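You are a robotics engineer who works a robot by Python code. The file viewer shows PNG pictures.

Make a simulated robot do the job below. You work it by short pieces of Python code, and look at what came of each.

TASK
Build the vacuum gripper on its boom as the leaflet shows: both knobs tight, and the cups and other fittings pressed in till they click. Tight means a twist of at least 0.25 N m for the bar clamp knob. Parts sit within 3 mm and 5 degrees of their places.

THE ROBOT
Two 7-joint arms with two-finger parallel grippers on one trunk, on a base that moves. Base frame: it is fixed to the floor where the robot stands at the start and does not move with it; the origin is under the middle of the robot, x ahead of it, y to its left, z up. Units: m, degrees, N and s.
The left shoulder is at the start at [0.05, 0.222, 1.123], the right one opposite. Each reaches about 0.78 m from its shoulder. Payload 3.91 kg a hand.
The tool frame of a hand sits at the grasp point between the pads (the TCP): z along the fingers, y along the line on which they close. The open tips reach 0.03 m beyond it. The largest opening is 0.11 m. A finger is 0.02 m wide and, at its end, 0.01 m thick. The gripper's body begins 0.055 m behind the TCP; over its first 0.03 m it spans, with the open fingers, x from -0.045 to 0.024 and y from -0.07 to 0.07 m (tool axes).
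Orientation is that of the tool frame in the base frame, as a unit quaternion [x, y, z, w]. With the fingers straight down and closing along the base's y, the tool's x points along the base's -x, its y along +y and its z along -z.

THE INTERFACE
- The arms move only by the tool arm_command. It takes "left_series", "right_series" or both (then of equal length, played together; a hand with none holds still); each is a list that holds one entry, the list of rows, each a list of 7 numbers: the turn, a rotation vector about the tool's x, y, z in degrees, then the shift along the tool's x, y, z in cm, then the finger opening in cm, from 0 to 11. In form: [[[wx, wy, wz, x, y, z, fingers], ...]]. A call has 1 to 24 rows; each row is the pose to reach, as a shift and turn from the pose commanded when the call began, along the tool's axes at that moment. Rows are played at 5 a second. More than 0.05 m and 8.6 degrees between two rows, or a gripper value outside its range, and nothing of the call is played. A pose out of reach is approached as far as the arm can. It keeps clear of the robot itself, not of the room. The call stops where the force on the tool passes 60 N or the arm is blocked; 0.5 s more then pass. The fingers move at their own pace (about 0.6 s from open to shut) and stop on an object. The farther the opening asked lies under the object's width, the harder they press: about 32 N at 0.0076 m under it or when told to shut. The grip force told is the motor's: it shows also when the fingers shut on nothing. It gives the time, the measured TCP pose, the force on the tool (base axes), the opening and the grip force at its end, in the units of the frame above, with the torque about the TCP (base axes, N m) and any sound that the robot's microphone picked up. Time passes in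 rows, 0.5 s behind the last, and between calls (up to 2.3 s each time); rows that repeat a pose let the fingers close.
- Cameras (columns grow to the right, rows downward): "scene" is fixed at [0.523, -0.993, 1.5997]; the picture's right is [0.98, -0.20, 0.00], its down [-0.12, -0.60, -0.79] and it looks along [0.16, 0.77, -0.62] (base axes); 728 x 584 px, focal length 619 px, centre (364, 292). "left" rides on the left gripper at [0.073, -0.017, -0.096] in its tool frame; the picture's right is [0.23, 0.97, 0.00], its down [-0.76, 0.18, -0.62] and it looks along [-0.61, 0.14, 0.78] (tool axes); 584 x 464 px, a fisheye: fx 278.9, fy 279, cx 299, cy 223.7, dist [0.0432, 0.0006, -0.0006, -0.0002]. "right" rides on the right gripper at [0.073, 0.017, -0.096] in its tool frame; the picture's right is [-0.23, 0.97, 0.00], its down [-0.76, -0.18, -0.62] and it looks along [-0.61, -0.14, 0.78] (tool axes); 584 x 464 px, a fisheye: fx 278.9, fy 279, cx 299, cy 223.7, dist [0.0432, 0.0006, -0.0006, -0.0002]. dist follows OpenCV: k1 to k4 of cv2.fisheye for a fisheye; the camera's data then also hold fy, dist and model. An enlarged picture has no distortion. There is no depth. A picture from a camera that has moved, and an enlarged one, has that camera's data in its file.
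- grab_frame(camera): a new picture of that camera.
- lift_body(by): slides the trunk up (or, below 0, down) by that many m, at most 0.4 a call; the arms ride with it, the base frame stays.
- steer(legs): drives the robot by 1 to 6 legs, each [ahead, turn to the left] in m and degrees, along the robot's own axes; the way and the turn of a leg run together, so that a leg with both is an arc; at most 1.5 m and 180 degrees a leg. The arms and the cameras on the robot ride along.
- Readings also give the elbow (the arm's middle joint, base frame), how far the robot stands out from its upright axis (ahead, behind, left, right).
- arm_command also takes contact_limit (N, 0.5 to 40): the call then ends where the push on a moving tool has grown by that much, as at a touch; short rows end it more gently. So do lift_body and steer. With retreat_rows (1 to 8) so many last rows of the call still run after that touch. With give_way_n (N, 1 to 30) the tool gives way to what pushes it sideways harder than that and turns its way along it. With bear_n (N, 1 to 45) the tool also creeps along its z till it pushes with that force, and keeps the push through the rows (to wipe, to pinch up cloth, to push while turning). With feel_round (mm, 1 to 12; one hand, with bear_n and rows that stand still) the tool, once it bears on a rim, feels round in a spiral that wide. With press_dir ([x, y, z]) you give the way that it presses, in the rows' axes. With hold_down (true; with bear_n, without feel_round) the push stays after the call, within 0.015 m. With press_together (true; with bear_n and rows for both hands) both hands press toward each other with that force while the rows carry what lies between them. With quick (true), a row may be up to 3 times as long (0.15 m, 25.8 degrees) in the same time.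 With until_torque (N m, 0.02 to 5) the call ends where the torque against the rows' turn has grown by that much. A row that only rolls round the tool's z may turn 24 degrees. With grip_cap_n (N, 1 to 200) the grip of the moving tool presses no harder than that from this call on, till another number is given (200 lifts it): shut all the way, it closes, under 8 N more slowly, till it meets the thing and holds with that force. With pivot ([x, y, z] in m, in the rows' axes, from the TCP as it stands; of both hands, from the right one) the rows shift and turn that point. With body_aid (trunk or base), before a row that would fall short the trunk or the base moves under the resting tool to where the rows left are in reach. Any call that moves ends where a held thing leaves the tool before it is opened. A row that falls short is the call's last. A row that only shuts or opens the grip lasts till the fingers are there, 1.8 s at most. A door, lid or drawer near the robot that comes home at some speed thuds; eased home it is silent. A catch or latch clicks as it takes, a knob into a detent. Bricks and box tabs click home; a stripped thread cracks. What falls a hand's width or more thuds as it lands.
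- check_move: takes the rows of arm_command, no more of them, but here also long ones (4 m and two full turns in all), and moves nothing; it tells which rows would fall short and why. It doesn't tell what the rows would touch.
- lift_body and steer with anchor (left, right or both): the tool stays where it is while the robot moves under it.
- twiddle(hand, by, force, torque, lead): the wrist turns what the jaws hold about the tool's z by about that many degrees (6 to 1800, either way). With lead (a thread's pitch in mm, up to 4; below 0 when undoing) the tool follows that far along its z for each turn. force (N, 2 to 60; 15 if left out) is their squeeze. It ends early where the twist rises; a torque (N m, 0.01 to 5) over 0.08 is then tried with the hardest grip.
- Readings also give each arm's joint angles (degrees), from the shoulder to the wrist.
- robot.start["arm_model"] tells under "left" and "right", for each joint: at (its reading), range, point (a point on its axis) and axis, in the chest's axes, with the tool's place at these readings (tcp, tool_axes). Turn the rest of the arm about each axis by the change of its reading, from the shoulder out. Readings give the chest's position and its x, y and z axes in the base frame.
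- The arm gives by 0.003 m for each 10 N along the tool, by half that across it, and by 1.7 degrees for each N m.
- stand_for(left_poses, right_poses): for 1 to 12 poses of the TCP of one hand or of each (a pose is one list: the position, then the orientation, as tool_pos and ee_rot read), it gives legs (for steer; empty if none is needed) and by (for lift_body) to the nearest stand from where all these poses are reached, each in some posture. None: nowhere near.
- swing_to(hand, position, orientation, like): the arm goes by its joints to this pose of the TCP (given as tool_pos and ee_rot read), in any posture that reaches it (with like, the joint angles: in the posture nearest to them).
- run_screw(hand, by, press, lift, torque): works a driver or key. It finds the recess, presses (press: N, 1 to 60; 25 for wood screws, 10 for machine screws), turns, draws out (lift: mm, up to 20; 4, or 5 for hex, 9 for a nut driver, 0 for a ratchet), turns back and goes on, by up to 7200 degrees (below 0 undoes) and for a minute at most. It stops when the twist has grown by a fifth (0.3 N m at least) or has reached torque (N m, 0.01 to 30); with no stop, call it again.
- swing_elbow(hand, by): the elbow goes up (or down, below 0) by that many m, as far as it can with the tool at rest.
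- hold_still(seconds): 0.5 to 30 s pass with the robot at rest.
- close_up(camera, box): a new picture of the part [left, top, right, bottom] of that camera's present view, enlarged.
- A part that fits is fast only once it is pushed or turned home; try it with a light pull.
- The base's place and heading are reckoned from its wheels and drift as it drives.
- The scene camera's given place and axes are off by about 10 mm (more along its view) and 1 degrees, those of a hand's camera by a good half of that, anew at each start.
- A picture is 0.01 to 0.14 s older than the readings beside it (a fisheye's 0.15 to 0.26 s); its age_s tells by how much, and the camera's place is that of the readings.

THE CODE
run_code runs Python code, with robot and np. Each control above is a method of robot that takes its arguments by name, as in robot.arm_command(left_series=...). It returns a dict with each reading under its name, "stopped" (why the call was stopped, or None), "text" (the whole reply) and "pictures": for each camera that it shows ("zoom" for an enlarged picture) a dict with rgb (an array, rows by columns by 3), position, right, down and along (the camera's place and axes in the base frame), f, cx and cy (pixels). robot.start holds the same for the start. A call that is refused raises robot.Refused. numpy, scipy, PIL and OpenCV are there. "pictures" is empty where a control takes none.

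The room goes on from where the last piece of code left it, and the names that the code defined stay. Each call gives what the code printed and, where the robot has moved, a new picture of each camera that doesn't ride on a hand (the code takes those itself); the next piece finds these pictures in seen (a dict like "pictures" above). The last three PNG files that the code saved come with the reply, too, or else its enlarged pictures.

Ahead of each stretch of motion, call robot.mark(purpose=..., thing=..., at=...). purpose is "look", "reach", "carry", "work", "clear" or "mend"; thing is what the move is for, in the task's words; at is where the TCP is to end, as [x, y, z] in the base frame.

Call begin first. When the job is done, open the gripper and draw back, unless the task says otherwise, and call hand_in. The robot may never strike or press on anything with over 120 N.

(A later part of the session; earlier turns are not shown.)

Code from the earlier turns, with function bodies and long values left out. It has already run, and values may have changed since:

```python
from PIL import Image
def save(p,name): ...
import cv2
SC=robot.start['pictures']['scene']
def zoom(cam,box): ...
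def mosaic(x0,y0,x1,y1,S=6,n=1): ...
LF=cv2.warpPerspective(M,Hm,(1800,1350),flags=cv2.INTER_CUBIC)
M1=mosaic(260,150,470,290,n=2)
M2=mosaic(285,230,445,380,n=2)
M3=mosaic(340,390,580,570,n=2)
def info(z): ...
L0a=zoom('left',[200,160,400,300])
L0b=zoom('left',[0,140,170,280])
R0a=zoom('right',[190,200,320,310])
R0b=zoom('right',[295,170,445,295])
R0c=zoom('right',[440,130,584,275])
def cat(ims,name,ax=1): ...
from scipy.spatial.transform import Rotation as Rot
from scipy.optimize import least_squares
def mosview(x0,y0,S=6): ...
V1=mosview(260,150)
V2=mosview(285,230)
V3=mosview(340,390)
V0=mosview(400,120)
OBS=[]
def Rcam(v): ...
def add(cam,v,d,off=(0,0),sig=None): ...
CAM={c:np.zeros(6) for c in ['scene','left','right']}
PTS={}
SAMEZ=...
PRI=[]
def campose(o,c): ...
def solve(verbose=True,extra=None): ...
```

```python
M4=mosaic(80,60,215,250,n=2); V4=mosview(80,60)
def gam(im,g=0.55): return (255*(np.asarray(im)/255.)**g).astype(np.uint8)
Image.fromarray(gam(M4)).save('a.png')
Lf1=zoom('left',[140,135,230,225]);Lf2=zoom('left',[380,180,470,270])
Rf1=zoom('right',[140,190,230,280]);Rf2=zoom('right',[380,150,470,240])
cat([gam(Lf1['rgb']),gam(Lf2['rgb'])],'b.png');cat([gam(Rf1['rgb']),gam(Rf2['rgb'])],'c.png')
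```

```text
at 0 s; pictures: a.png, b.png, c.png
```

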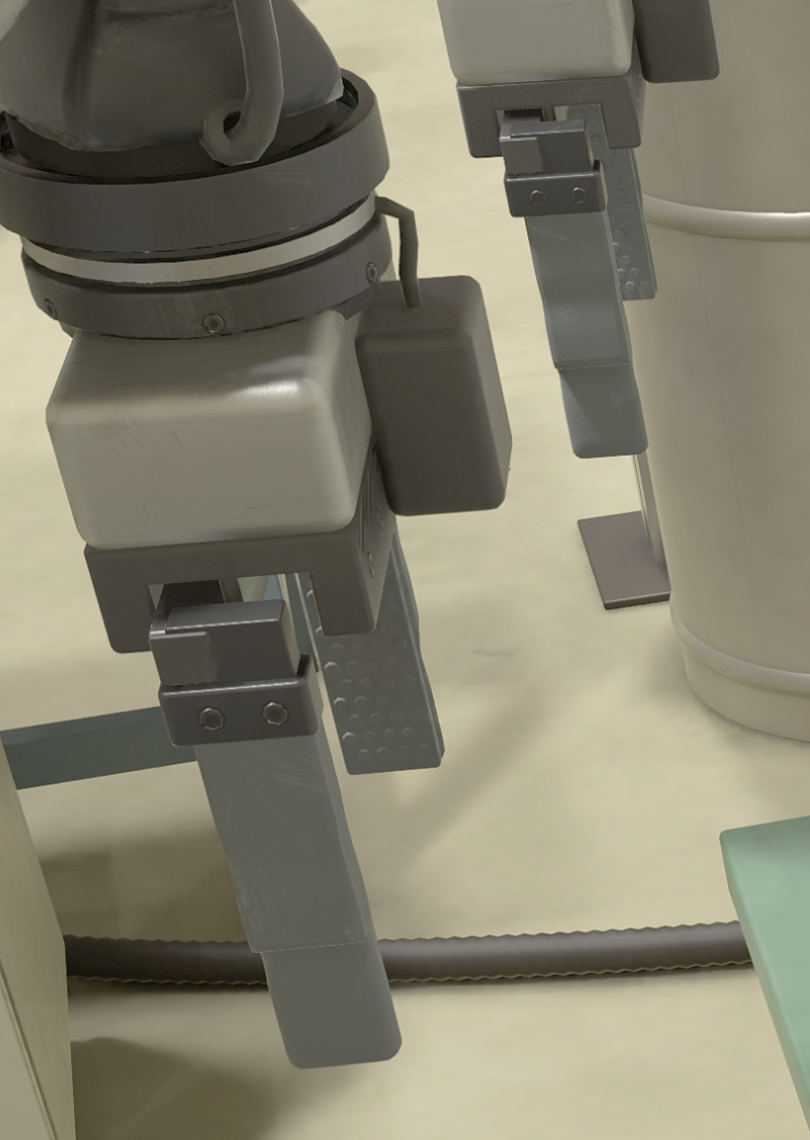

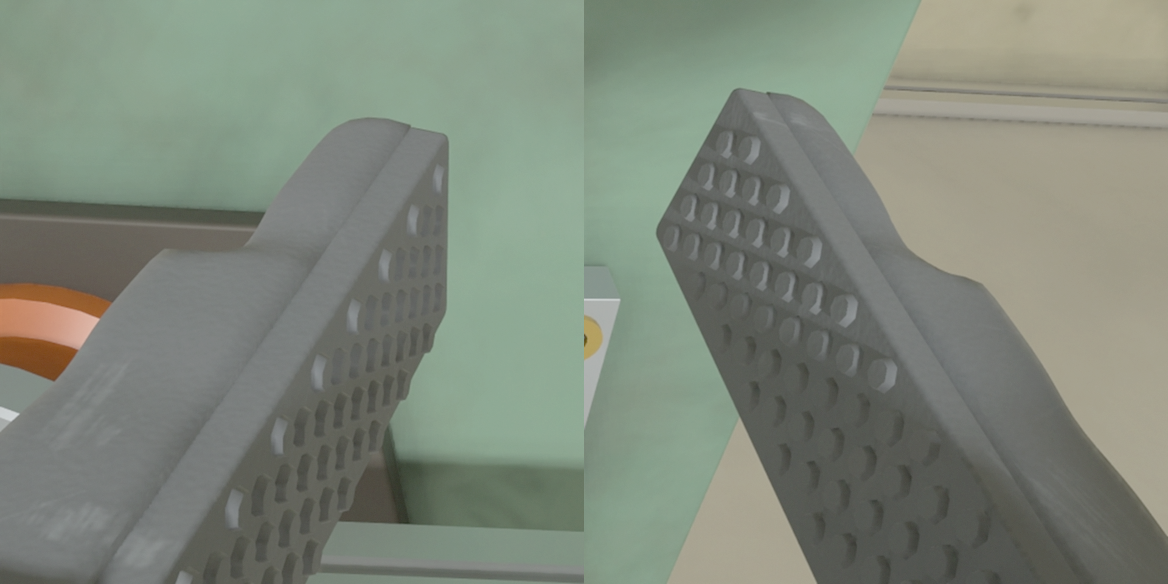

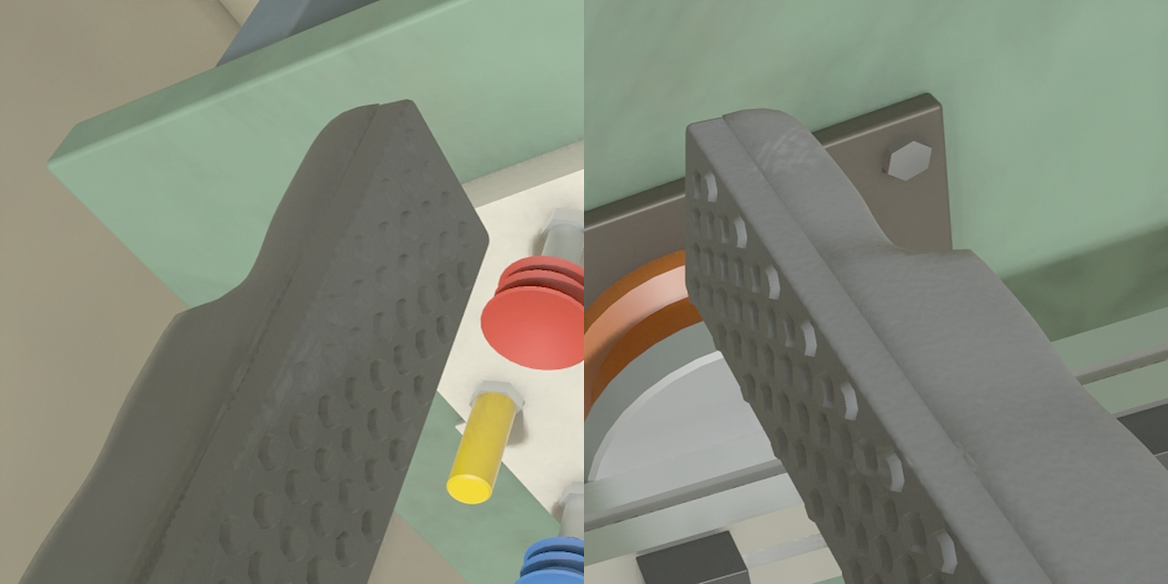

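```python
S0=robot.start
add('left',Lf1,{'fl+-':(448,133),'fl--':(447,311)},sig=0.001)
add('left',Lf2,{'fl++':(737,87),'fl-+':(655,233)},off=(584,0),sig=0.001)
add('right',Rf1,{'fr+-':(412,98),'fr--':(490,240)},sig=0.001)
add('right',Rf2,{'fr++':(686,124),'fr-+':(686,298)},off=(584,0),sig=0.001)
add('scene',V4,{'fr++':(349,775),'fr-+':(441,767),'fl-+':(654,298),'tn':(721,832)})
Lt=zoom('left',[410,85,480,155]); 
def fing(P):
    out=[]
    for h in ['left','right']:
        R=Rot.from_quat(S0[h+'_ee_rot']).as_matrix();p=np.array(S0[h+'_tool_pos'])
        for sx in '+-':
            for sy in '+-':
                q=R.T@(P['f'+h[0]+sx+sy]-p)
                out.append(q*np.array([1 if sx=='+' else -1,1 if sy=='+' else -1,1]))
    return np.array(out)
def extra(P,C):
    q=fing(P);m=q.mean(0)
    return np.r_[((q-m)/0.0002).ravel(),(m-[0.01,0.055,0.03])/[0.001,0.0005,0.001]]
solve(extra=extra);print(fing(PTS))
save(Lt,'a.png')
```

```text
scene [ 4.9721 -1.9862 -7.0027] [-0.0499 -0.2469  0.0293]
left [-4.6606  2.4281 -5.7174] [-0.0165  0.2091  0.476 ]
right [-0.7713 -6.1997 -8.3196] [-0.6265  0.499   0.2682]
cost 18.387378850856
Lc [0.7595 0.3558 0.8774] [2.5 2.7 2.9] [0.3 0.2 0.6]
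Lf [0.8685 0.3783 0.8808] [3.  3.7 2.8] [0.3 1.2]
Ln [0.6506 0.3328 0.8808] [1.9 2.4 2.8] [0.3 0.1 0.7]
Sc [0.9694 0.302  0.8774] [3.5 3.6 3. ] [0.1 0.4]
Sl [0.9574 0.3725 0.8808] [3.5 3.9 2.8] [0.1 0.7]
b1 [ 0.6611 -0.0251  1.0003] [1.8 2.1 2. ] [0.]
b2 [ 0.6725 -0.0942  1.0003] [1.8 1.8 2. ] [0.]
b3 [ 0.6841 -0.1632  1.0003] [1.9 1.  2. ] [0. 0.]
b4 [ 0.6956 -0.2319  1.0003] [1.9 0.9 1.9] [0.  0.1 0. ]
bl1 [ 0.7029 -0.489   0.9399] [2.3 1.7 2.4] [0.1 2.4 0.4]
bl2 [ 0.785  -0.5563  0.9399] [2.9 2.1 2.4] [0.1 0.7 0.3]
bo1 [ 0.5997 -0.0562  0.8772] [1.7 1.4 2.4] [0.2 0.2]
bo2 [ 0.6279 -0.2231  0.8772] [1.8 1.  2.4] [0.2 0.3 0.2]
fl++ [0.403  0.1745 1.1595] [0.2 0.4 1. ] [0.]
fl+- [0.403  0.0635 1.1595] [0.2 0.4 1. ] [0.1]
fl-+ [0.4224 0.1745 1.1594] [0.2 0.4 1. ] [0. 1.]
fl-- [0.4224 0.0636 1.1595] [0.2 0.4 1. ] [0.1]
fr++ [ 0.3754 -0.2322  1.2124] [0.2 0.4 1. ] [0.1 0.4]
fr+- [ 0.3754 -0.3431  1.2124] [0.2 0.4 1. ] [0.1]
fr-+ [ 0.3953 -0.2322  1.2127] [0.2 0.4 1. ] [0.3 0.2]
fr-- [ 0.3949 -0.3433  1.2124] [0.2 0.4 1. ] [0.1]
gr [ 0.6932 -0.4176  0.6623] [ 445.7 1556.7 2529.3] [0.]
k1 [0.5798 0.1605 0.8805] [1.5 1.3 2.4] [0.3 0.1 0.7]
k2 [0.8189 0.1512 0.8805] [2.7 2.5 2.4] [0.1 0.8]
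lf1 [0.9606 0.0164 1.1373] [ 861.2 2015.4  930.3] [0.]
lf2 [ 1.0294 -0.3832  1.1373] [ 997.8 1221.6  930.3] [0.]
lf3 [0.826  0.0246 0.8631] [2.8 2.8 3. ] [0.]
lf4 [ 0.8971 -0.3881  0.8631] [3.4 1.7 3. ] [0.1 0.1 1.9]
p1 [ 0.7721 -0.4769  0.9577] [2.7 1.7 2.4] [0.1 1.  0.2]
p2 [ 0.841  -0.4658  0.9577] [3.1 1.8 2.4] [0.1 1.4]
r1 [ 0.6343 -0.5004  0.9399] [2.  1.7 2.4] [0.1 0.2]
r2 [ 0.8538 -0.5451  0.9399] [3.4 2.1 2.4] [0.  0.4]
st1 [0.6488 0.049  1.0142] [1.7 2.  1.9] [0.1 0.3]
st2 [ 0.7079 -0.3059  1.0142] [2.1 1.  1.9] [0.2 1.7 0.4]
t1 [ 0.6091 -0.4825  0.8805] [2.  1.7 2.6] [0.4 1.3 0.5]
t3 [ 0.8784 -0.563   0.8805] [3.7 2.4 2.6] [0.]
t4 [ 0.6289 -0.604   0.8805] [2.1 2.4 2.6] [0.]
tc [0.9804 0.4778 0.855 ] [4.1 6.9 4.4] [0.2 1.3]
tn [ 0.4293 -0.0044  1.0663] [ 258.5 2628.  1426. ] [0.]
ye [ 0.7161 -0.5677  0.9333] [2.5 2.1 2.5] [0.1 0.2]
[[0.0098 0.0555 0.0301]
 [0.0097 0.0555 0.0301]
 [0.0097 0.0555 0.0302]
 [0.0097 0.0554 0.0302]
 [0.0098 0.0555 0.0302]
 [0.0098 0.0554 0.0302]
 [0.0101 0.0555 0.0299]
 [0.0097 0.0556 0.0302]]
at 0 s; pictures: a.png
```

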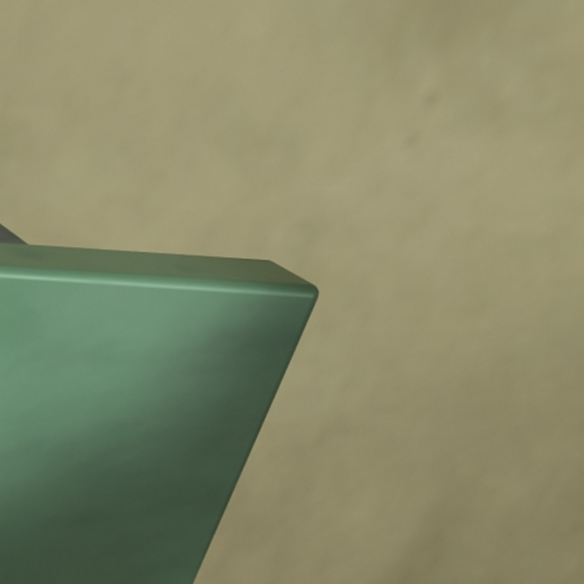

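```python
add('left',Lt,{'tn':(318,293)}); SAMEZ.append(['tn','tc','tr'])
add('right',Rf1,{'tr':(50,163)})
def extra(P,C):
    q=fing(P);m=q.mean(0)
    d=P['st1']-P['st2'];c=(P['st1']+P['st2'])/2;u=d/np.linalg.norm(d)
    e=[(np.linalg.norm(d)-.36)/.0005]
    for n,s in zip(['b1','b2','b3','b4'],[.105,.035,-.035,-.105]): e+=list((P[n]-c-u*s)[:2]/.0003)
    return np.r_[((q-m)/0.0002).ravel(),(m-[0.01,0.055,0.03])/[0.001,0.0005,0.001],e]
solve(['tn','tr','tc','st1','st2','Lc','Sc','k1','b1'],extra=extra)
def ray(cam,v,uv):
    p,R=campose(dict(pos=np.array(v['position']),R=Rcam(v)),CAM[cam])
    d=R@np.array([(uv[0]-v['cx'])/v['f'],(uv[1]-v['cy'])/v['f'],1]);return p,d/np.linalg.norm(d)
def onz(cam,v,uv,z):
    p,d=ray(cam,v,uv);return p+d*(z-p[2])/d[2]
def zat(cam,v,uv,xy):
    p,d=ray(cam,v,uv);t=((np.array(xy[:2])-p[:2])@d[:2])/(d[:2]@d[:2]);return p+d*t
def proj(cam,v,P):
    p,R=campose(dict(pos=np.array(v['position']),R=Rcam(v)),CAM[cam])
    q=(np.atleast_2d(P)-p)@R
    if v.get('model')=='fisheye':
        r=np.hypot(q[:,0],q[:,1]);th=np.arctan2(r,q[:,2]);k=v['dist'];td=th*(1+k[0]*th**2+k[1]*th**4+k[2]*th**6+k[3]*th**8)
        return np.squeeze(np.c_[v['f']*td*q[:,0]/r+v['cx'],v['fy']*td*q[:,1]/r+v['cy']])
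    return np.squeeze(np.c_[v['f']*q[:,0]/q[:,2]+v['cx'],v['f']*q[:,1]/q[:,2]+v['cy']])
zb=PTS['Lc'][2]
c=[onz('scene',V1,uv,zb) for uv in [(235,234),(259,267),(843,148),(815,118)]]
print('long',c,np.linalg.norm(c[0]-c[1]),np.linalg.norm(c[1]-c[2]),zat('scene',V1,(262,308),c[1]),zat('scene',V1,(842,188),c[2]))
c=[onz('scene',V1,uv,zb) for uv in [(949,115),(1013,103)]];print('short',c,np.linalg.norm(c[0]-c[1]))
zk=PTS['k1'][2]
for n,uvs in [('k2',[(744,437),(756,409),(795,396),(836,403),(857,423),(847,444),(806,455),(764,449)]),('k1',[(96,487),(108,462),(148,450),(190,455),(212,477),(200,499),(160,510),(117,505)])]:
    c=np.array([onz('scene',V1,uv,zk) for uv in uvs]);d=c-PTS[n];print(n,np.hypot(d[:,0],d[:,1]),np.degrees(np.arctan2(d[:,1],d[:,0]))%45)
print(zat('scene',V1,(806,486),onz('scene',V1,(806,455),zk)))
c=[onz('scene',V2,uv,PTS['b4'][2]) for uv in [(461,326),(500,393),(627,366),(583,301)]];print('block',np.linalg.norm(c[0]-c[1]),np.linalg.norm(c[2]-c[1]),zat('scene',V2,(502,452),c[1]))
zt=zat('scene',V2,(502,452),c[1])[2]
c=[onz('scene',V2,uv,zt) for uv in [(555,555),(697,520),(613,649),(759,612),(637,695),(786,657)]];print(np.array(c)-PTS['st2'],zat('scene',V2,(612,622),c[2]))
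print('thread start',zat('scene',V2,(652,515),PTS['st2']),np.linalg.norm(zat('scene',V2,(636,540),PTS['st2'])-zat('scene',V2,(667,540),PTS['st2'])))
zt=PTS['t1'][2];print('tray bottom',zat('scene',V3,(269,1019),PTS['t4']))
```

```text
scene [ 4.487  -2.1272 -7.9819] [-0.0515 -0.1902 -0.0135]
left [-4.7434  2.3605 -6.0819] [-0.0611  0.2352  0.458 ]
right [-0.7451 -6.3341 -8.6167] [-0.6834  0.4901  0.2785]
cost 19.161088851843314
Lc [0.7604 0.3566 0.8772] [2.  2.1 2.7] [0.3 0.3 0.7]
Sc [0.9708 0.303  0.8772] [2.8 3.2 2.7] [0.  0.1]
b1 [ 0.6616 -0.0249  1.0004] [1.2 0.9 1.6] [0.1]
k1 [0.5804 0.1608 0.8803] [1.3 1.1 2.1] [0.3 0.1 0.6]
st1 [0.6493 0.0491 1.0143] [1.2 0.9 1.6] [0.1 0.4]
st2 [ 0.7084 -0.306   1.0144] [1.4 0.8 1.6] [0.3 1.7 0.3]
tc [0.9803 0.475  0.8571] [3.3 5.  2.9] [0.5 1.8]
tn [0.3926 0.3805 0.8571] [1.2 2.1 2.9] [0.6 0.1]
tr [ 0.5734 -0.7013  0.8571] [2.3 3.6 2.9] [0.]
long [array([0.631 , 0.3444, 0.8772]), array([0.6373, 0.3155, 0.8772]), array([0.89  , 0.3681, 0.8772]), array([0.8849, 0.397 , 0.8772])] 0.029629818543575683 0.25813905028703743 [0.6374 0.3155 0.8586] [0.8903 0.368  0.8585]
short [array([0.9416, 0.3884, 0.8772]), array([0.9714, 0.3938, 0.8772])] 0.030311663521847873
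k2 [0.0228 0.0192 0.0201 0.0206 0.0214 0.022  0.0217 0.0222] [12.1557 44.7449 36.6628 35.3524 35.6028 39.0864 37.7855 40.4453]
k1 [0.0208 0.0215 0.0208 0.0207 0.0214 0.0224 0.0207 0.0203] [ 2.188  44.3395 44.6402 43.6857 38.6435 43.3337  1.3187 44.9366]
[0.8176 0.1303 0.8669]
block 0.030838293392336444 0.03563928762270708 [ 0.6815 -0.2493  0.9804]
[[-0.0219  0.013  -0.034 ]
 [ 0.0173  0.0193 -0.034 ]
 [-0.0153 -0.0249 -0.034 ]
 [ 0.024  -0.0186 -0.034 ]
 [-0.0132 -0.0424 -0.034 ]
 [ 0.0263 -0.0362 -0.034 ]] [ 0.6927 -0.3308  0.9894]
thread start [ 0.7084 -0.306   1.001 ] 0.007850389851419235
tray bottom [ 0.63   -0.6046  0.8587]
at 0 s; pictures: none, as the robot has not moved
```

```python
z=zoom('scene',[0,60,400,584]);save(z,'a.png');ZL=z
a=zoom('scene',[265,215,310,252]);b=zoom('scene',[372,205,417,242]);cat([gam(a['rgb'],.45),gam(b['rgb'],.45)],'b.png');ZK1,ZK2=a,b
Image.fromarray(np.concatenate([cv2.resize(LF[y:y+90,x:x+130],None,fx=3,fy=3,interpolation=cv2.INTER_CUBIC) for x,y in [(1635,133),(480,528),(1635,528),(365,924),(480,924)]],1)).save('c.png')
```

```text
at 0 s; pictures: a.png, b.png, c.png
```

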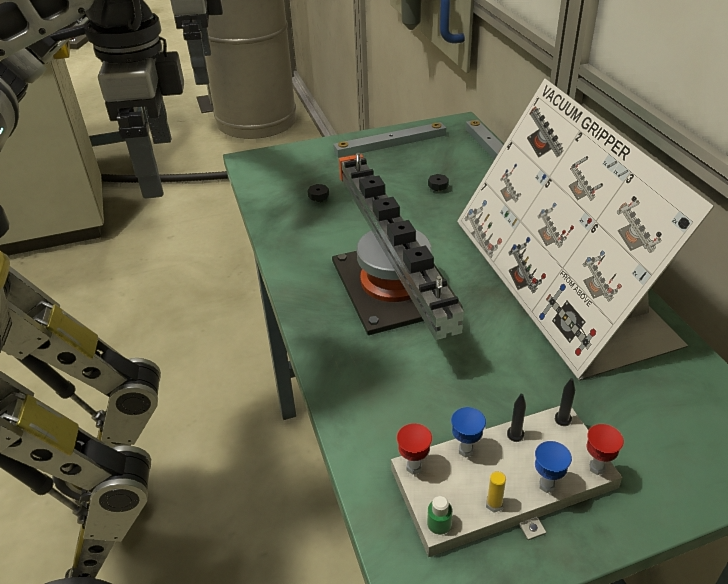

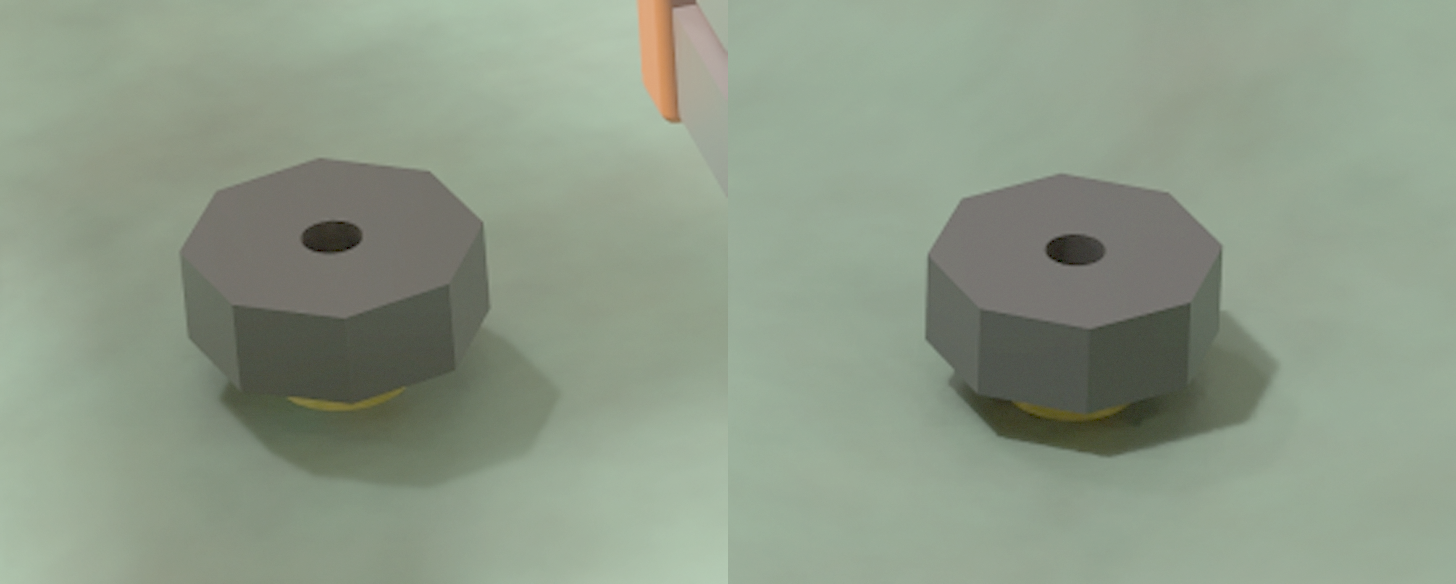

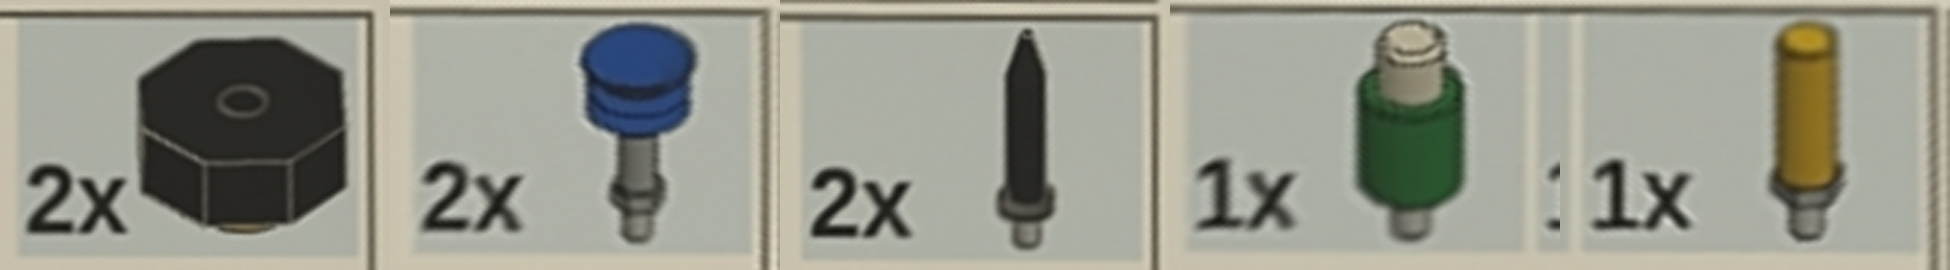

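```python
AM=robot.start['arm_model']
def Rdown(yaw,tilt=0):
    # tool straight down, yaw about base z; tilt about tool y (positive: fingers point toward the yaw direction)
    return (Rot.from_euler('z',yaw,degrees=True)*Rot.from_quat([0,1,0,0])*Rot.from_euler('y',-tilt,degrees=True))
def pose(p,R): return [float(x) for x in list(p)+list(R.as_quat())]
for h in AM:
    P=np.array(AM[h]['point']);print(h,np.linalg.norm(P[3]-P[1]),np.linalg.norm(P[5]-P[3]),np.linalg.norm(np.array(AM[h]['tcp'])-P[5]))
def ony(cam,v,uv,y):
    p,d=ray(cam,v,uv);return p+d*(y-p[1])/d[1]
for y in [.1,.12,.14,.16]:
    print(y,ony('scene',ZL,(122,500),-y-.04),ony('scene',ZL,(131,404),y-.04),ony('scene',ZL,(10,268),y))
TH=9.45
tests=dict(long=([pose([.76,.357,.89],Rdown(11.7)),pose([.649,.049,1.01],Rdown(TH))],None),
 short=([pose([.971,.303,.89],Rdown(TH-90))],None),
 both=([pose([.971,.303,.89],Rdown(TH-90)),pose([.76,.357,.89],Rdown(11.7)),pose([.649,.049,1.01],Rdown(TH))],None),
 st2=([pose([.708,-.306,1.01],Rdown(TH)),pose([.58,.161,.89],Rdown(TH)),pose([.82,.151,.89],Rdown(TH))],None),
 tray=(None,[pose([.854,-.545,.93],Rdown(TH)),pose([.76,.067,1.06],Rdown(TH)),pose([.54,.03,1.06],Rdown(TH))]))
for k,(l,r) in tests.items():
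    try:
        a=robot.stand_for(**({'left_poses':l} if l else {'right_poses':r}));print(k,a['text'] if a else a)
    except Exception as e: print(k,e)
```

```text
left 0.2982672291754493 0.2887324886464978 0.19000013157890178
right 0.2982852829088287 0.28871624478023405 0.19000005263157166
0.1 [ 0.1331 -0.14    0.413 ] [0.1397 0.06   0.4616] [0.0095 0.1    0.8212]
0.12 [ 0.1423 -0.16    0.4408] [0.1324 0.08   0.4399] [0.0001 0.12   0.8069]
0.14 [ 0.1514 -0.18    0.4686] [0.1251 0.1    0.4183] [-0.0093  0.14    0.7927]
0.16 [ 0.1606 -0.2     0.4964] [0.1178 0.12   0.3967] [-0.0187  0.16    0.7784]
long legs: [[0.3, 0.0]]
by: 0.0
short legs: [[0.0, 18.4], [0.2372, 0.0], [0.0, -78.4]]
by: 0.0
both legs: [[0.0, 18.4], [0.2372, 0.0], [0.0, -78.4]]
by: 0.0
st2 legs: [[0.0, -36.9], [0.375, 0.0], [0.0, 21.9]]
by: 0.0
tray legs: [[0.0, -14.0], [0.3092, 0.0], [0.0, 44.0]]
by: 0.0
at 0 s; pictures: scene
```

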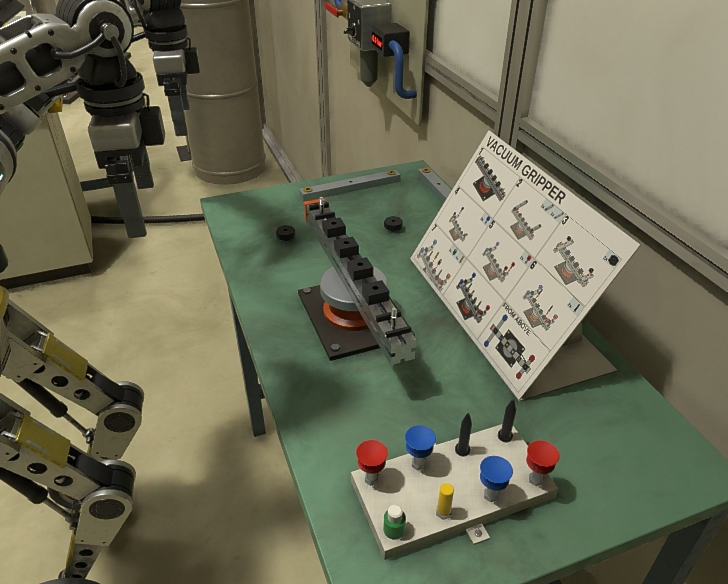

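```python
def fk(h,q):
    m=AM[h];T=np.eye(4);pts=[]
    for i in range(7):
        a=np.array(m['axis'][i]);p=np.array(m['point'][i]);pts.append(T[:3,:3]@p+T[:3,3])
        R=Rot.from_rotvec(a/np.linalg.norm(a)*np.radians(q[i]-m['at'][i])).as_matrix()
        A=np.eye(4);A[:3,:3]=R;A[:3,3]=p-R@p;T=T@A
    return T[:3,:3]@m['tcp']+T[:3,3],T[:3,:3]@np.array(m['tool_axes']).T,np.array(pts)
def ik(h,p,R,base,cz=1.1238,q0=None):
    Rb=Rot.from_euler('z',base[2],degrees=True)
    pl=Rb.inv().apply(np.array(p)-[base[0],base[1],cz]);Rl=(Rb.inv()*R).as_matrix()
    rg=np.array(AM[h]['range']);q0=np.clip(np.array(q0 if q0 is not None else AM[h]['at'],float),rg[:,0]+2.1,rg[:,1]-2.1)
    def f(q):
        a,b,_=fk(h,q);return np.r_[(a-pl)*1000,Rot.from_matrix(b@Rl.T).as_rotvec()*300,(q-q0)*0.01]
    s=least_squares(f,q0,bounds=(rg[:,0]+2,rg[:,1]-2),max_nfev=60)
    return s.x,np.linalg.norm(s.fun[:6]),Rb.apply(fk(h,s.x)[2][3])+[base[0],base[1],cz]
seqL=[('Lup',[.76,.357,1.0],11.7),('L',[.76,.357,.898],11.7),('s1up',[.649,.049,1.08],TH),('s1',[.649,.049,1.02],TH),('mid',[.85,.2,1.05],TH-45),('S',[.971,.303,.898],TH-90),('mid',[.75,.1,1.1],TH-45),('s2',[.708,-.306,1.02],TH),('k1',[.58,.161,.895],-22),('k2',[.82,.151,.895],-30),('s1',[.649,.049,1.05],-22)]
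for base in [(.26,-.01,-35),(.29,-.03,-25),(.24,.02,-50)]:
    q=None;print(base)
    for n,p,y in seqL:
        q,e,el=ik('left',p,Rdown(y),base,q0=q);print(' ',n,q.round(),round(e,1),el.round(2))
```

```text
(0.26, -0.01, -35)
  Lup [ 110.  116.  -88.  102.  -95.  111. -148.] 0.0 [0.5  0.43 1.09]
  L [ 109.  120. -106.  103.  -99.   93. -149.] 0.0 [0.48 0.43 1.08]
  s1up [128.  74. -97. 131. -62. 105. -75.] 0.0 [0.66 0.33 1.19]
  s1 [ 122.   77. -102.  136.  -72.   98.  -76.] 0.0 [0.65 0.33 1.17]
  mid [  82.   85.  -59.   94.  -90.  113. -170.] 16.6 [0.63 0.36 1.13]
  S [ 111.   77. -145.   94. -124.   54. -170.] 233.9 [0.66 0.33 1.14]
  mid [ 148.   77. -121.  111.  -69.  109. -146.] 0.0 [0.64 0.35 1.19]
  s2 [ 112.    2. -115.   56.  -58.   84.  -88.] 0.0 [ 0.65 -0.02  1.23]
  k1 [ 123.  117. -129.  142. -100.   98. -137.] 60.4 [0.51 0.42 1.05]
  k2 [ 120.   86. -129.  104.  -90.   81. -158.] 0.0 [0.63 0.36 1.13]
  s1 [ 141.   74. -116.  134.  -65.   97. -109.] 0.0 [0.65 0.33 1.19]
(0.29, -0.03, -25)
  Lup [ 111.  106.  -93.  103.  -92.  108. -147.] 0.0 [0.5  0.44 1.1 ]
  L [ 106.  109. -108.  104.  -96.   89. -147.] 0.0 [0.48 0.44 1.1 ]
  s1up [129.  63. -99. 130. -60.  99. -78.] 0.0 [0.65 0.33 1.22]
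  s1 [ 122.   66. -104.  136.  -70.   92.  -77.] 0.0 [0.65 0.34 1.19]
  mid [  87.   74.  -64.   93.  -90.  113. -170.] 12.5 [0.64 0.36 1.13]
  S [ 112.   67. -145.   97. -121.   52. -170.] 223.8 [0.66 0.34 1.16]
  mid [ 147.   65. -125.  111.  -64.   99. -149.] 0.0 [0.62 0.35 1.24]
  s2 [ 114.  -10. -115.   53.  -54.   83.  -90.] 0.0 [ 0.64 -0.03  1.23]
  k1 [ 131.  102. -141.  142.  -97.   91. -133.] 61.6 [0.53 0.43 1.08]
  k2 [ 120.   72. -133.  104.  -85.   74. -157.] 0.0 [0.64 0.36 1.16]
  s1 [ 144.   61. -121.  133.  -61.   87. -113.] 0.0 [0.63 0.34 1.24]
(0.24, 0.02, -50)
  Lup [ 105.  133.  -79.  102.  -96.  113. -152.] 0.0 [0.5  0.41 1.08]
  L [ 110.  138.  -98.  103. -103.   98. -153.] 0.0 [0.48 0.41 1.05]
  s1up [ 29. 126.  -8. 134. -51.  84. -90.] 0.0 [0.59 0.33 1.29]
  s1 [ 26. 123. -17. 140. -61.  75. -87.] 0.0 [0.6  0.33 1.28]
  mid [  94.  104.  -71.   97.  -89.  113. -170.] 20.1 [0.63 0.35 1.13]
  S [ -59.  123.  -49.   43. -157.  -66. -108.] 0.0 [0.73 0.19 1.19]
  mid [ -22.  145.  -54.   81. -162.  -74.  -54.] 187.4 [0.65 0.17 1.34]
  s2 [ -39.  145.    9.  110. -162.  -16.   22.] 237.9 [0.68 0.1  1.3 ]
  k1 [ -18.  145.  -62.  142. -162.   -6.  -57.] 70.6 [0.64 0.18 1.34]
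  k2 [ -34.  145.  -48.  105. -162.  -30.  -52.] 26.9 [0.67 0.13 1.31]
  s1 [  -7.  145.  -45.  142. -162.   -6.  -43.] 178.7 [0.61 0.21 1.36]
at 0 s; pictures: none, as the robot has not moved
```

```python
ST=dict(robot.start)
def upd(r,show=True,h=None):
    for k,v in r.items():
        if k!='pictures': ST[k]=v
    if show:
        skip=[] if h is None else ['right_' if h=='left' else 'left_','chest axes','stands out','trunk travel']
        print(' | '.join(l for l in r['text'].split('\n') if not any(l.startswith(s) for s in skip)))
    return r
robot.mark(purpose='reach',thing='long cross bar',at=[0.760,0.357,0.898])
r=upd(robot.steer(legs=[[0.2,0]]))
z=zoom('scene',[0,60,400,584]);save(z,'a.png');ZL=z
```

```text
t: 1.9 | left_tool_pos: [0.6128, 0.1176, 1.189] | left_ee_rot: [0.0, 1.0, 0.0, 0.001] | left_wrist_force: [1.0, 0.9, 0.7] | left_ft_torque: [0.01, 0.0, -0.01] | left_finger_gap: 0.1096 | left_grasp_force: 0.1 | left_joint angles: [123.3, 28.9, -87.1, 85.9, -61.0, 109.9, -116.9] | left_elbow: [0.4725, 0.3475, 1.2736] | right_tool_pos: [0.5852, -0.2876, 1.2421] | right_ee_rot: [0.0, 1.0, 0.0, 0.0] | right_wrist_force: [0.6, -0.1, 0.3] | right_ft_torque: [0.01, -0.03, -0.01] | right_finger_gap: 0.1101 | right_grasp_force: 0.1 | right_joint angles: [-18.0, 139.5, 43.2, 84.5, 136.6, -105.3, 28.2] | right_elbow: [0.3329, -0.405, 1.3446] | trunk travel left (down, up): [-0.365, 0.117] | robot x, y, heading: [0.1992, -0.0015, -0.2] | stands out: [0.458, 0.293, 0.412, 0.479] | chest position: [0.1997, -0.0007, 1.1239] | chest axes: [[1.0, -0.0012, -0.0003], [0.0012, 1.0, 0.0], [0.0003, 0.0, 1.0]]
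at 2 s; pictures: scene, a.png
```

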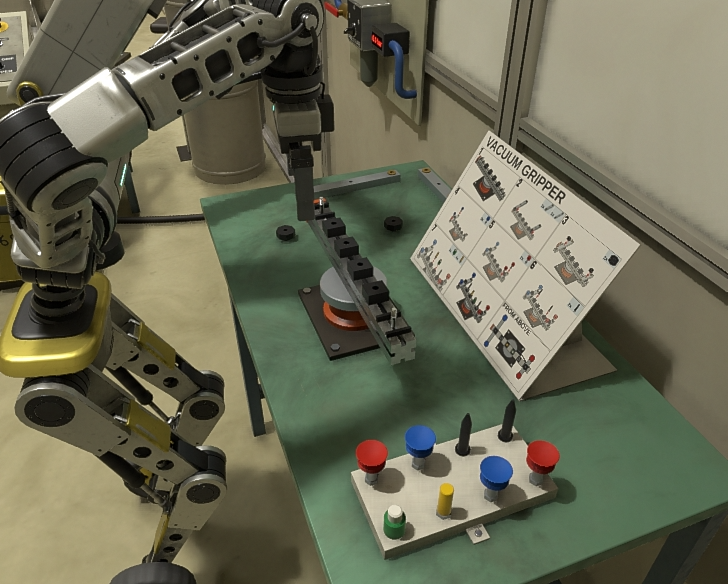

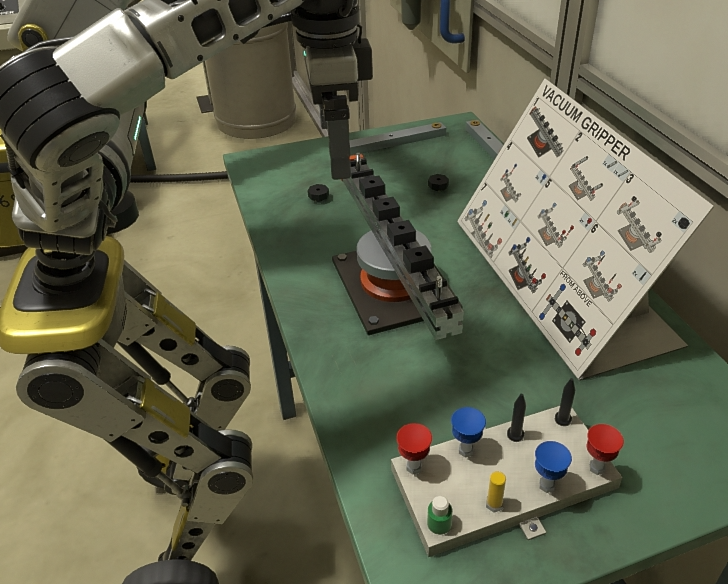

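```python
for z in [.84,.86,.88,.9]:
    print(z,[onz('scene',ZL,uv,z)[:2]-[.2,0] for uv in [(0,330),(55,338),(105,325),(124,250),(110,236),(65,285)]])
print([ony('scene',ZL,uv,-.13)-[.2,0,0] for uv in [(104,352),(145,378),(192,408),(254,460)]])
seqL=[('Lup',[.76,.357,1.0],11.7),('L',[.76,.357,.898],11.7),('s1up',[.649,.049,1.08],TH),('s1',[.649,.049,1.02],TH),('mid',[.85,.2,1.05],TH+45),('Sup',[.971,.303,.96],TH+90),('S',[.971,.303,.898],TH+90),('mid',[.75,.1,1.1],TH+45),('s2up',[.708,-.306,1.08],TH),('s2',[.708,-.306,1.02],TH),('k2',[.82,.151,.895],15),('s2',[.708,-.306,1.08],60)]
for base in [(.28,-.02,-35),(.30,-.02,-25),(.32,-.02,-15)]:
    q=None;print(base)
    for n,p,y in seqL:
        q,e,el=ik('left',p,Rdown(y),base,q0=q);print(' ',n,q.round(),round(e,1),el.round(2))
l=robot.grab_frame(camera='left')['pictures']['left'];rr=robot.grab_frame(camera='right')['pictures']['right'];cat([l,rr],'a.png')
```

```text
0.84 [array([-0.1545, -0.0918]), array([-0.0648, -0.1282]), array([ 0.0082, -0.1127]), array([0.0141, 0.0888]), array([-0.0171,  0.1394]), array([-0.0735,  0.0052])]
0.86 [array([-0.142 , -0.1155]), array([-0.0546, -0.1509]), array([ 0.0165, -0.1358]), array([0.0223, 0.0604]), array([-0.0081,  0.1097]), array([-0.0631, -0.021 ])]
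0.88 [array([-0.1294, -0.1391]), array([-0.0444, -0.1736]), array([ 0.0248, -0.1589]), array([0.0304, 0.0321]), array([0.0009, 0.08  ]), array([-0.0527, -0.0473])]
0.9 [array([-0.1169, -0.1628]), array([-0.0342, -0.1963]), array([ 0.0331, -0.182 ]), array([0.0386, 0.0037]), array([0.0098, 0.0503]), array([-0.0422, -0.0735])]
[array([-0.0019, -0.13  ,  0.7979]), array([ 0.0458, -0.13  ,  0.7255]), array([ 0.1062, -0.13  ,  0.6334]), array([ 0.1919, -0.13  ,  0.4566])]
(0.28, -0.02, -35)
  Lup [ 110.  120.  -86.  105.  -95.  113. -150.] 0.0 [0.5  0.42 1.08]
  L [ 110.  124. -105.  106. -100.   95. -151.] 0.0 [0.48 0.42 1.07]
  s1up [130.  75. -96. 135. -59. 106. -72.] 0.0 [0.67 0.32 1.18]
  s1 [ 123.   79. -102.  141.  -70.   98.  -73.] 0.0 [0.67 0.33 1.16]
  mid [ 123.   89. -102.   96.  -87.  111.  -84.] 0.0 [0.64 0.36 1.13]
  Sup [ 107.   76. -108.   49.  -86.   91.  -74.] 0.0 [0.68 0.32 1.14]
  S [  97.   76. -110.   48.  -80.   81.  -74.] 0.0 [0.69 0.31 1.13]
  mid [ 141.   81. -111.  116.  -69.  113.  -53.] 0.0 [0.65 0.34 1.17]
  s2up [ 113.    5. -100.   58.  -66.   95.  -83.] 0.0 [ 0.68 -0.02  1.24]
  s2 [ 108.    7. -103.   64.  -69.   88.  -80.] 0.0 [ 0.69 -0.02  1.21]
  k2 [ 102.   91. -109.  109.  -92.   83. -112.] 0.0 [0.63 0.37 1.12]
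  s2 [112.   5. -98.  58. -69.  96. -32.] 0.0 [ 0.68 -0.02  1.23]
(0.3, -0.02, -25)
  Lup [ 111.  107.  -93.  107.  -91.  109. -144.] 0.0 [0.5  0.45 1.1 ]
  L [ 107.  110. -108.  108.  -96.   89. -145.] 0.0 [0.49 0.45 1.09]
  s1up [129.  61. -99. 131. -59.  97. -75.] 0.0 [0.66 0.33 1.22]
  s1 [ 123.   63. -104.  137.  -69.   90.  -73.] 0.0 [0.67 0.34 1.2 ]
  mid [ 124.   75. -109.   94.  -80.  103.  -82.] 0.0 [0.63 0.38 1.17]
  Sup [ 105.   63. -113.   48.  -79.   88.  -72.] 0.0 [0.68 0.33 1.16]
  S [  97.   62. -113.   48.  -76.   80.  -72.] 0.0 [0.69 0.33 1.13]
  mid [126.  67. -99. 113. -67. 107. -53.] 0.0 [0.65 0.36 1.2 ]
  s2up [111. -12. -95.  44. -69.  98. -89.] 0.0 [ 0.65 -0.03  1.22]
  s2 [105. -10. -98.  51. -72.  91. -85.] 0.0 [ 0.66 -0.02  1.2 ]
  k2 [ 100.   75. -109.  106.  -90.   80. -109.] 0.0 [0.65 0.38 1.13]
  s2 [111. -12. -96.  44. -68.  98. -38.] 0.0 [ 0.65 -0.03  1.22]
(0.32, -0.02, -15)
  Lup [ 112.   94.  -98.  106.  -87.  104. -141.] 0.0 [0.5  0.47 1.12]
  L [ 103.   95. -109.  107.  -93.   85. -141.] 0.0 [0.5  0.47 1.12]
  s1up [127.  48. -98. 127. -58.  92. -78.] 0.0 [0.65 0.34 1.25]
  s1 [ 121.   48. -103.  132.  -68.   85.  -75.] 0.0 [0.66 0.34 1.23]
  mid [ 121.   60. -111.   91.  -75.   96.  -82.] 0.0 [0.63 0.38 1.2 ]
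  Sup [ 102.   47. -114.   43.  -74.   86.  -72.] 0.0 [0.68 0.33 1.16]
  S [  95.   47. -114.   43.  -73.   79.  -72.] 0.0 [0.69 0.33 1.14]
  mid [ 125.   53. -101.  109.  -65.  100.  -55.] 0.0 [0.64 0.36 1.23]
  s2up [110. -21. -90.  43. -72.  96. -90.] 20.8 [ 0.64 -0.01  1.22]
  s2 [102. -21. -90.  46. -79.  93. -88.] 14.1 [ 0.65 -0.01  1.18]
  k2 [  94.   60. -102.  103.  -90.   81. -108.] 0.0 [0.65 0.38 1.13]
  s2 [110. -21. -90.  43. -72.  96. -39.] 20.9 [ 0.64 -0.01  1.22]
at 2 s; pictures: a.png
```

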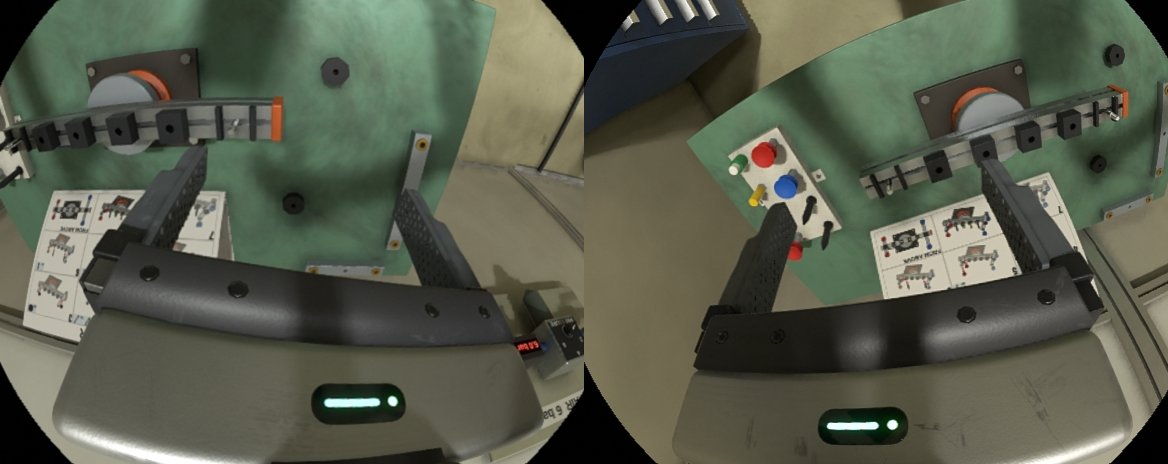

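```python
import scipy.ndimage as ndi
from scipy.sparse import lil_matrix
for o in OBS: o.setdefault('stand',0); o.setdefault('view',None)
STAND={0:np.zeros(3)};STB={0:np.zeros(3)};cur=0;VIEW={}
def newstand():
    global cur
    cur+=1;STAND[cur]=STAND[cur-1].copy()
PIV=np.array([.3,0,0])
def Rz(a): return Rot.from_euler('z',a).as_matrix()
def rep2w(p,k=None):
    s=STAND[cur if k is None else k];return Rz(s[2])@(np.array(p)-PIV)+PIV+[s[0],s[1],0]
def w2rep(p):
    s=STAND[cur];return Rz(-s[2])@(np.array(p)-PIV-[s[0],s[1],0])+PIV
def wyaw(y): return y-np.degrees(STAND[cur][2])
def vid(cam,v): return None if cam=='scene' else (cam,)+tuple(np.round(v['position'],4))
def cpose(cam,v):
    c=CAM[cam]+VIEW.get(vid(cam,v),0)
    p,R=campose(dict(pos=np.array(v['position']),R=Rcam(v)),c)
    if cam!='scene':
        k=v.get('stand',cur);p=rep2w(p,k);R=Rz(STAND[k][2])@R
    return p,R
def ray(cam,v,uv):
    p,R=cpose(cam,v);d=R@np.array([(uv[0]-v['cx'])/v['f'],(uv[1]-v['cy'])/v['f'],1]);return p,d/np.linalg.norm(d)
def proj(cam,v,P):
    p,R=cpose(cam,v);q=(np.atleast_2d(P)-p)@R
    if v.get('model')=='fisheye':
        r=np.hypot(q[:,0],q[:,1]);th=np.arctan2(r,q[:,2]);k=v['dist'];td=th*(1+k[0]*th**2+k[1]*th**4+k[2]*th**6+k[3]*th**8)
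        return np.squeeze(np.c_[v['f']*td*q[:,0]/r+v['cx'],v['fy']*td*q[:,1]/r+v['cy']])
    return np.squeeze(np.c_[v['f']*q[:,0]/q[:,2]+v['cx'],v['f']*q[:,1]/q[:,2]+v['cy']])
def add(cam,v,d,off=(0,0),sig=None):
    for k,(u,w) in d.items():
        i=vid(cam,v)
        if i is not None: VIEW.setdefault(i,np.zeros(6))
        OBS[:]=[o for o in OBS if not(o['name']==k and o['cam']==cam and o['view']==i)]
        OBS.append(dict(cam=cam,pos=np.array(v['position']),R=Rcam(v),xy=np.array([(u-off[0]-v['cx'])/v['f'],(w-off[1]-v['cy'])/v['f']]),name=k,sig=sig or 0.0006,view=i,stand=0 if cam=='scene' else v.get('stand',cur)))
def frame(cam):
    v=robot.grab_frame(camera=cam)['pictures'][cam];v['stand']=cur;return v
def zoomat(cam,P,size=0.05,fr=None,minpx=None):
    fr=fr or frame(cam);uv=proj(cam,fr,P);H,W=fr['rgb'].shape[:2]
    hw=max(size/np.linalg.norm(np.array(P)-cpose(cam,fr)[0])*fr['f']/2,minpx or 40)
    hh=hw*(584/728 if cam=='scene' else 1)
    x=np.clip(uv[0],hw,W-hw);y=np.clip(uv[1],hh,H-hh)
    v=zoom(cam,[x-hw,y-hh,x+hw,y+hh]);v['stand']=cur;return v
def ortho(cam,v,P,half=0.015,n=200,yaw=0):
    g=(np.arange(n)-(n-1)/2)*2*half/n;A,B=np.meshgrid(g,g)
    # picture: up = +x, left = +y
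    X=np.c_[-B.ravel(),-A.ravel(),0*A.ravel()]@Rz(np.radians(yaw)).T+P
    uv=proj(cam,v,X).astype(np.float32)
    return cv2.remap(v['rgb'],uv[:,0].reshape(n,n),uv[:,1].reshape(n,n),cv2.INTER_CUBIC)
def fitcirc(im,r,half,srch=0.006,chan=None,sign=1):
    n=im.shape[0];s=n/(2*half);f=im.astype(float)
    g=np.log(f.mean(2)+8) if chan is None else f@np.array(chan)/(f.sum(2)+20)
    g=ndi.gaussian_filter(g,1.5);gy,gx=np.gradient(g);m=np.hypot(gx,gy);k=np.percentile(m,97)+1e-9;gx/=np.sqrt(m*k+k*k*.1);gy/=np.sqrt(m*k+k*k*.1)
    a=np.linspace(0,2*np.pi,72,endpoint=False);ca,sa=np.cos(a),np.sin(a)
    def sc(x,y,rr):
        X=np.atleast_1d(x)[:,None]+rr*ca;Y=np.atleast_1d(y)[:,None]+rr*sa
        d=ndi.map_coordinates(gx,[Y,X],order=1)*ca+ndi.map_coordinates(gy,[Y,X],order=1)*sa
        return (np.abs(d) if sign==0 else sign*d).mean(1)
    c=(n-1)/2;gg=np.arange(-srch*s,srch*s+1,1.5);X,Y=[q.ravel()+c for q in np.meshgrid(gg,gg)]
    best=max(((S.max(),X[S.argmax()],Y[S.argmax()],rr) for rr in r*s*np.array([.88,.94,1,1.06,1.12]) for S in [sc(X,Y,rr)]))
    from scipy.optimize import minimize
    o=minimize(lambda p:-sc(*p)[0],best[1:],method='Nelder-Mead',options=dict(initial_simplex=np.array(best[1:])+np.r_[np.zeros((1,3)),np.eye(3)]))
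    x,y,rr=o.x;return np.array([-(y-c)/s,-(x-c)/s,0]),rr/s,-o.fun,(x,y,rr)
def feat(n):
    if n[:2] in('Ln','Lf','Sl','Sr'): return dict(r=0.011,half=.022,chan=[1,0,-1],sign=-1)
    if n[:2] in('r1','r2'): return dict(r=0.019,half=.032,chan=None,sign=0)
    if n[:2]=='bl': return dict(r=0.019,half=.032,chan=None,sign=0)
    if n[:2] in('ye','gr'): return dict(r=0.0075,half=.018,chan=None,sign=-1)
    if n[0]=='b': return dict(r=0.0052,half=.015)
    return dict(r=0.0046,half=.015)
MONT=[]
def meas(cam,names,srch=0.006,store=True):
    fr=frame(cam);out={}
    for n in names:
        F=feat(n);P=PTS[n];v=zoomat(cam,P,F['half']*2.6,fr);im=ortho(cam,v,P,F['half'])
        d,rr,s,(x,y,q)=fitcirc(im,srch=srch,**F);uv=proj(cam,v,P+d)
        if store: add(cam,v,{n:uv},sig=0.00025 if cam=='scene' else 0.0006)
        im=gam(im,.6).copy();cv2.circle(im,(int(x*16),int(y*16)),int(q*16),(255,0,255),1,cv2.LINE_AA,4);cv2.drawMarker(im,(100,100),(0,255,255),0,8)
        cv2.putText(im,cam[0]+':'+n,(3,14),0,.5,(255,255,0),1);MONT.append(im);out[n]=P+d
        print(cam,n,'d',(d[:2]*1000).round(2),'r',round(rr*1000,2),'s',round(s,2))
    return out
def mont(name='m.png',w=7):
    ims=MONT[:];MONT.clear();w=min(w,len(ims))
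    while len(ims)%w: ims.append(np.zeros_like(ims[0]))
    Image.fromarray(np.concatenate([np.concatenate(ims[i:i+w],1) for i in range(0,len(ims),w)],0)).save(name)
newstand()
PTS['Sr']=2*PTS['Sc']-PTS['Sl'];PTS['Sr'][2]=PTS['Sl'][2];SAMEZ[1].append('Sr')
g=PTS['ye']+PTS['r1']-PTS['bl1'];PTS['gr']=zat('scene',V3,(331,721),g);print(PTS['gr'],g)
meas('left',['b1','b2','b3','b4','k1','k2','Ln','Lf','Sc','Sl','Sr'])
meas('right',['b1','b2','b4','k1','k2','r1','bl1','ye','gr'])
meas('scene',['b1','b2','b3','b4','k1','k2','Lc','Lf','Sc','Sl','r1','r2','bl1','bl2','ye','gr'])
mont()
```

```text
[ 0.6475 -0.5794  0.9246] [ 0.6478 -0.5795  0.9335]
left b1 d [ 0.13 -0.69] r 5.28 s 1.35
left b2 d [ 0.41 -1.05] r 5.21 s 1.44
left b3 d [ 0.58 -1.52] r 5.17 s 1.41
left b4 d [ 0.84 -2.1 ] r 5.11 s 1.39
left k1 d [-0.85 -0.4 ] r 4.24 s 1.44
left k2 d [0.   0.53] r 4.22 s 1.61
left Ln d [-0.99 -0.7 ] r 11.41 s 0.93
left Lf d [-1.51  0.12] r 11.7 s 0.84
left Sc d [-0.7   0.54] r 4.49 s 1.22
left Sl d [-2.15  0.  ] r 11.77 s 0.81
left Sr d [-3.54 -0.53] r 10.8 s 0.72
right b1 d [ 1.58 -0.42] r 5.18 s 1.31
right b2 d [1.65 0.  ] r 5.2 s 1.23
right b4 d [1.66 0.76] r 5.21 s 1.12
right k1 d [ 1.83 -0.69] r 3.93 s 1.26
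right k2 d [ 1.31 -0.42] r 4.15 s 1.52
right r1 d [1.58 2.14] r 20.76 s 0.97
right bl1 d [1.51 2.39] r 20.8 s 0.93
right ye d [1.19 2.97] r 8.94 s 1.01
right gr d [1.42 3.49] r 8.93 s 0.97
scene b1 d [-0.06 -0.31] r 5.12 s 1.32
scene b2 d [-0.03 -0.21] r 5.14 s 1.27
scene b3 d [ 0.05 -0.11] r 5.15 s 1.34
scene b4 d [ 0.09 -0.11] r 5.14 s 1.43
scene k1 d [-0.15  0.  ] r 4.12 s 1.69
scene k2 d [ 0.16 -0.59] r 4.13 s 1.55
scene Lc d [0.09 0.2 ] r 4.49 s 1.2
scene Lf d [-0.03 -0.63] r 11.32 s 0.75
scene Sc d [-0.02 -0.38] r 4.45 s 1.34
scene Sl d [-1.66 -5.7 ] r 10.71 s 0.72
scene r1 d [-0.29 -0.05] r 20.97 s 0.77
scene r2 d [-0.2  -0.28] r 20.92 s 0.68
scene bl1 d [ 0.   -0.05] r 21.01 s 0.62
scene bl2 d [-0.08 -0.36] r 20.92 s 0.99
scene ye d [-0.5  -1.44] r 8.04 s 0.5
scene gr d [-0.42 -1.56] r 8.76 s 0.62
at 2 s; pictures: m.png
```

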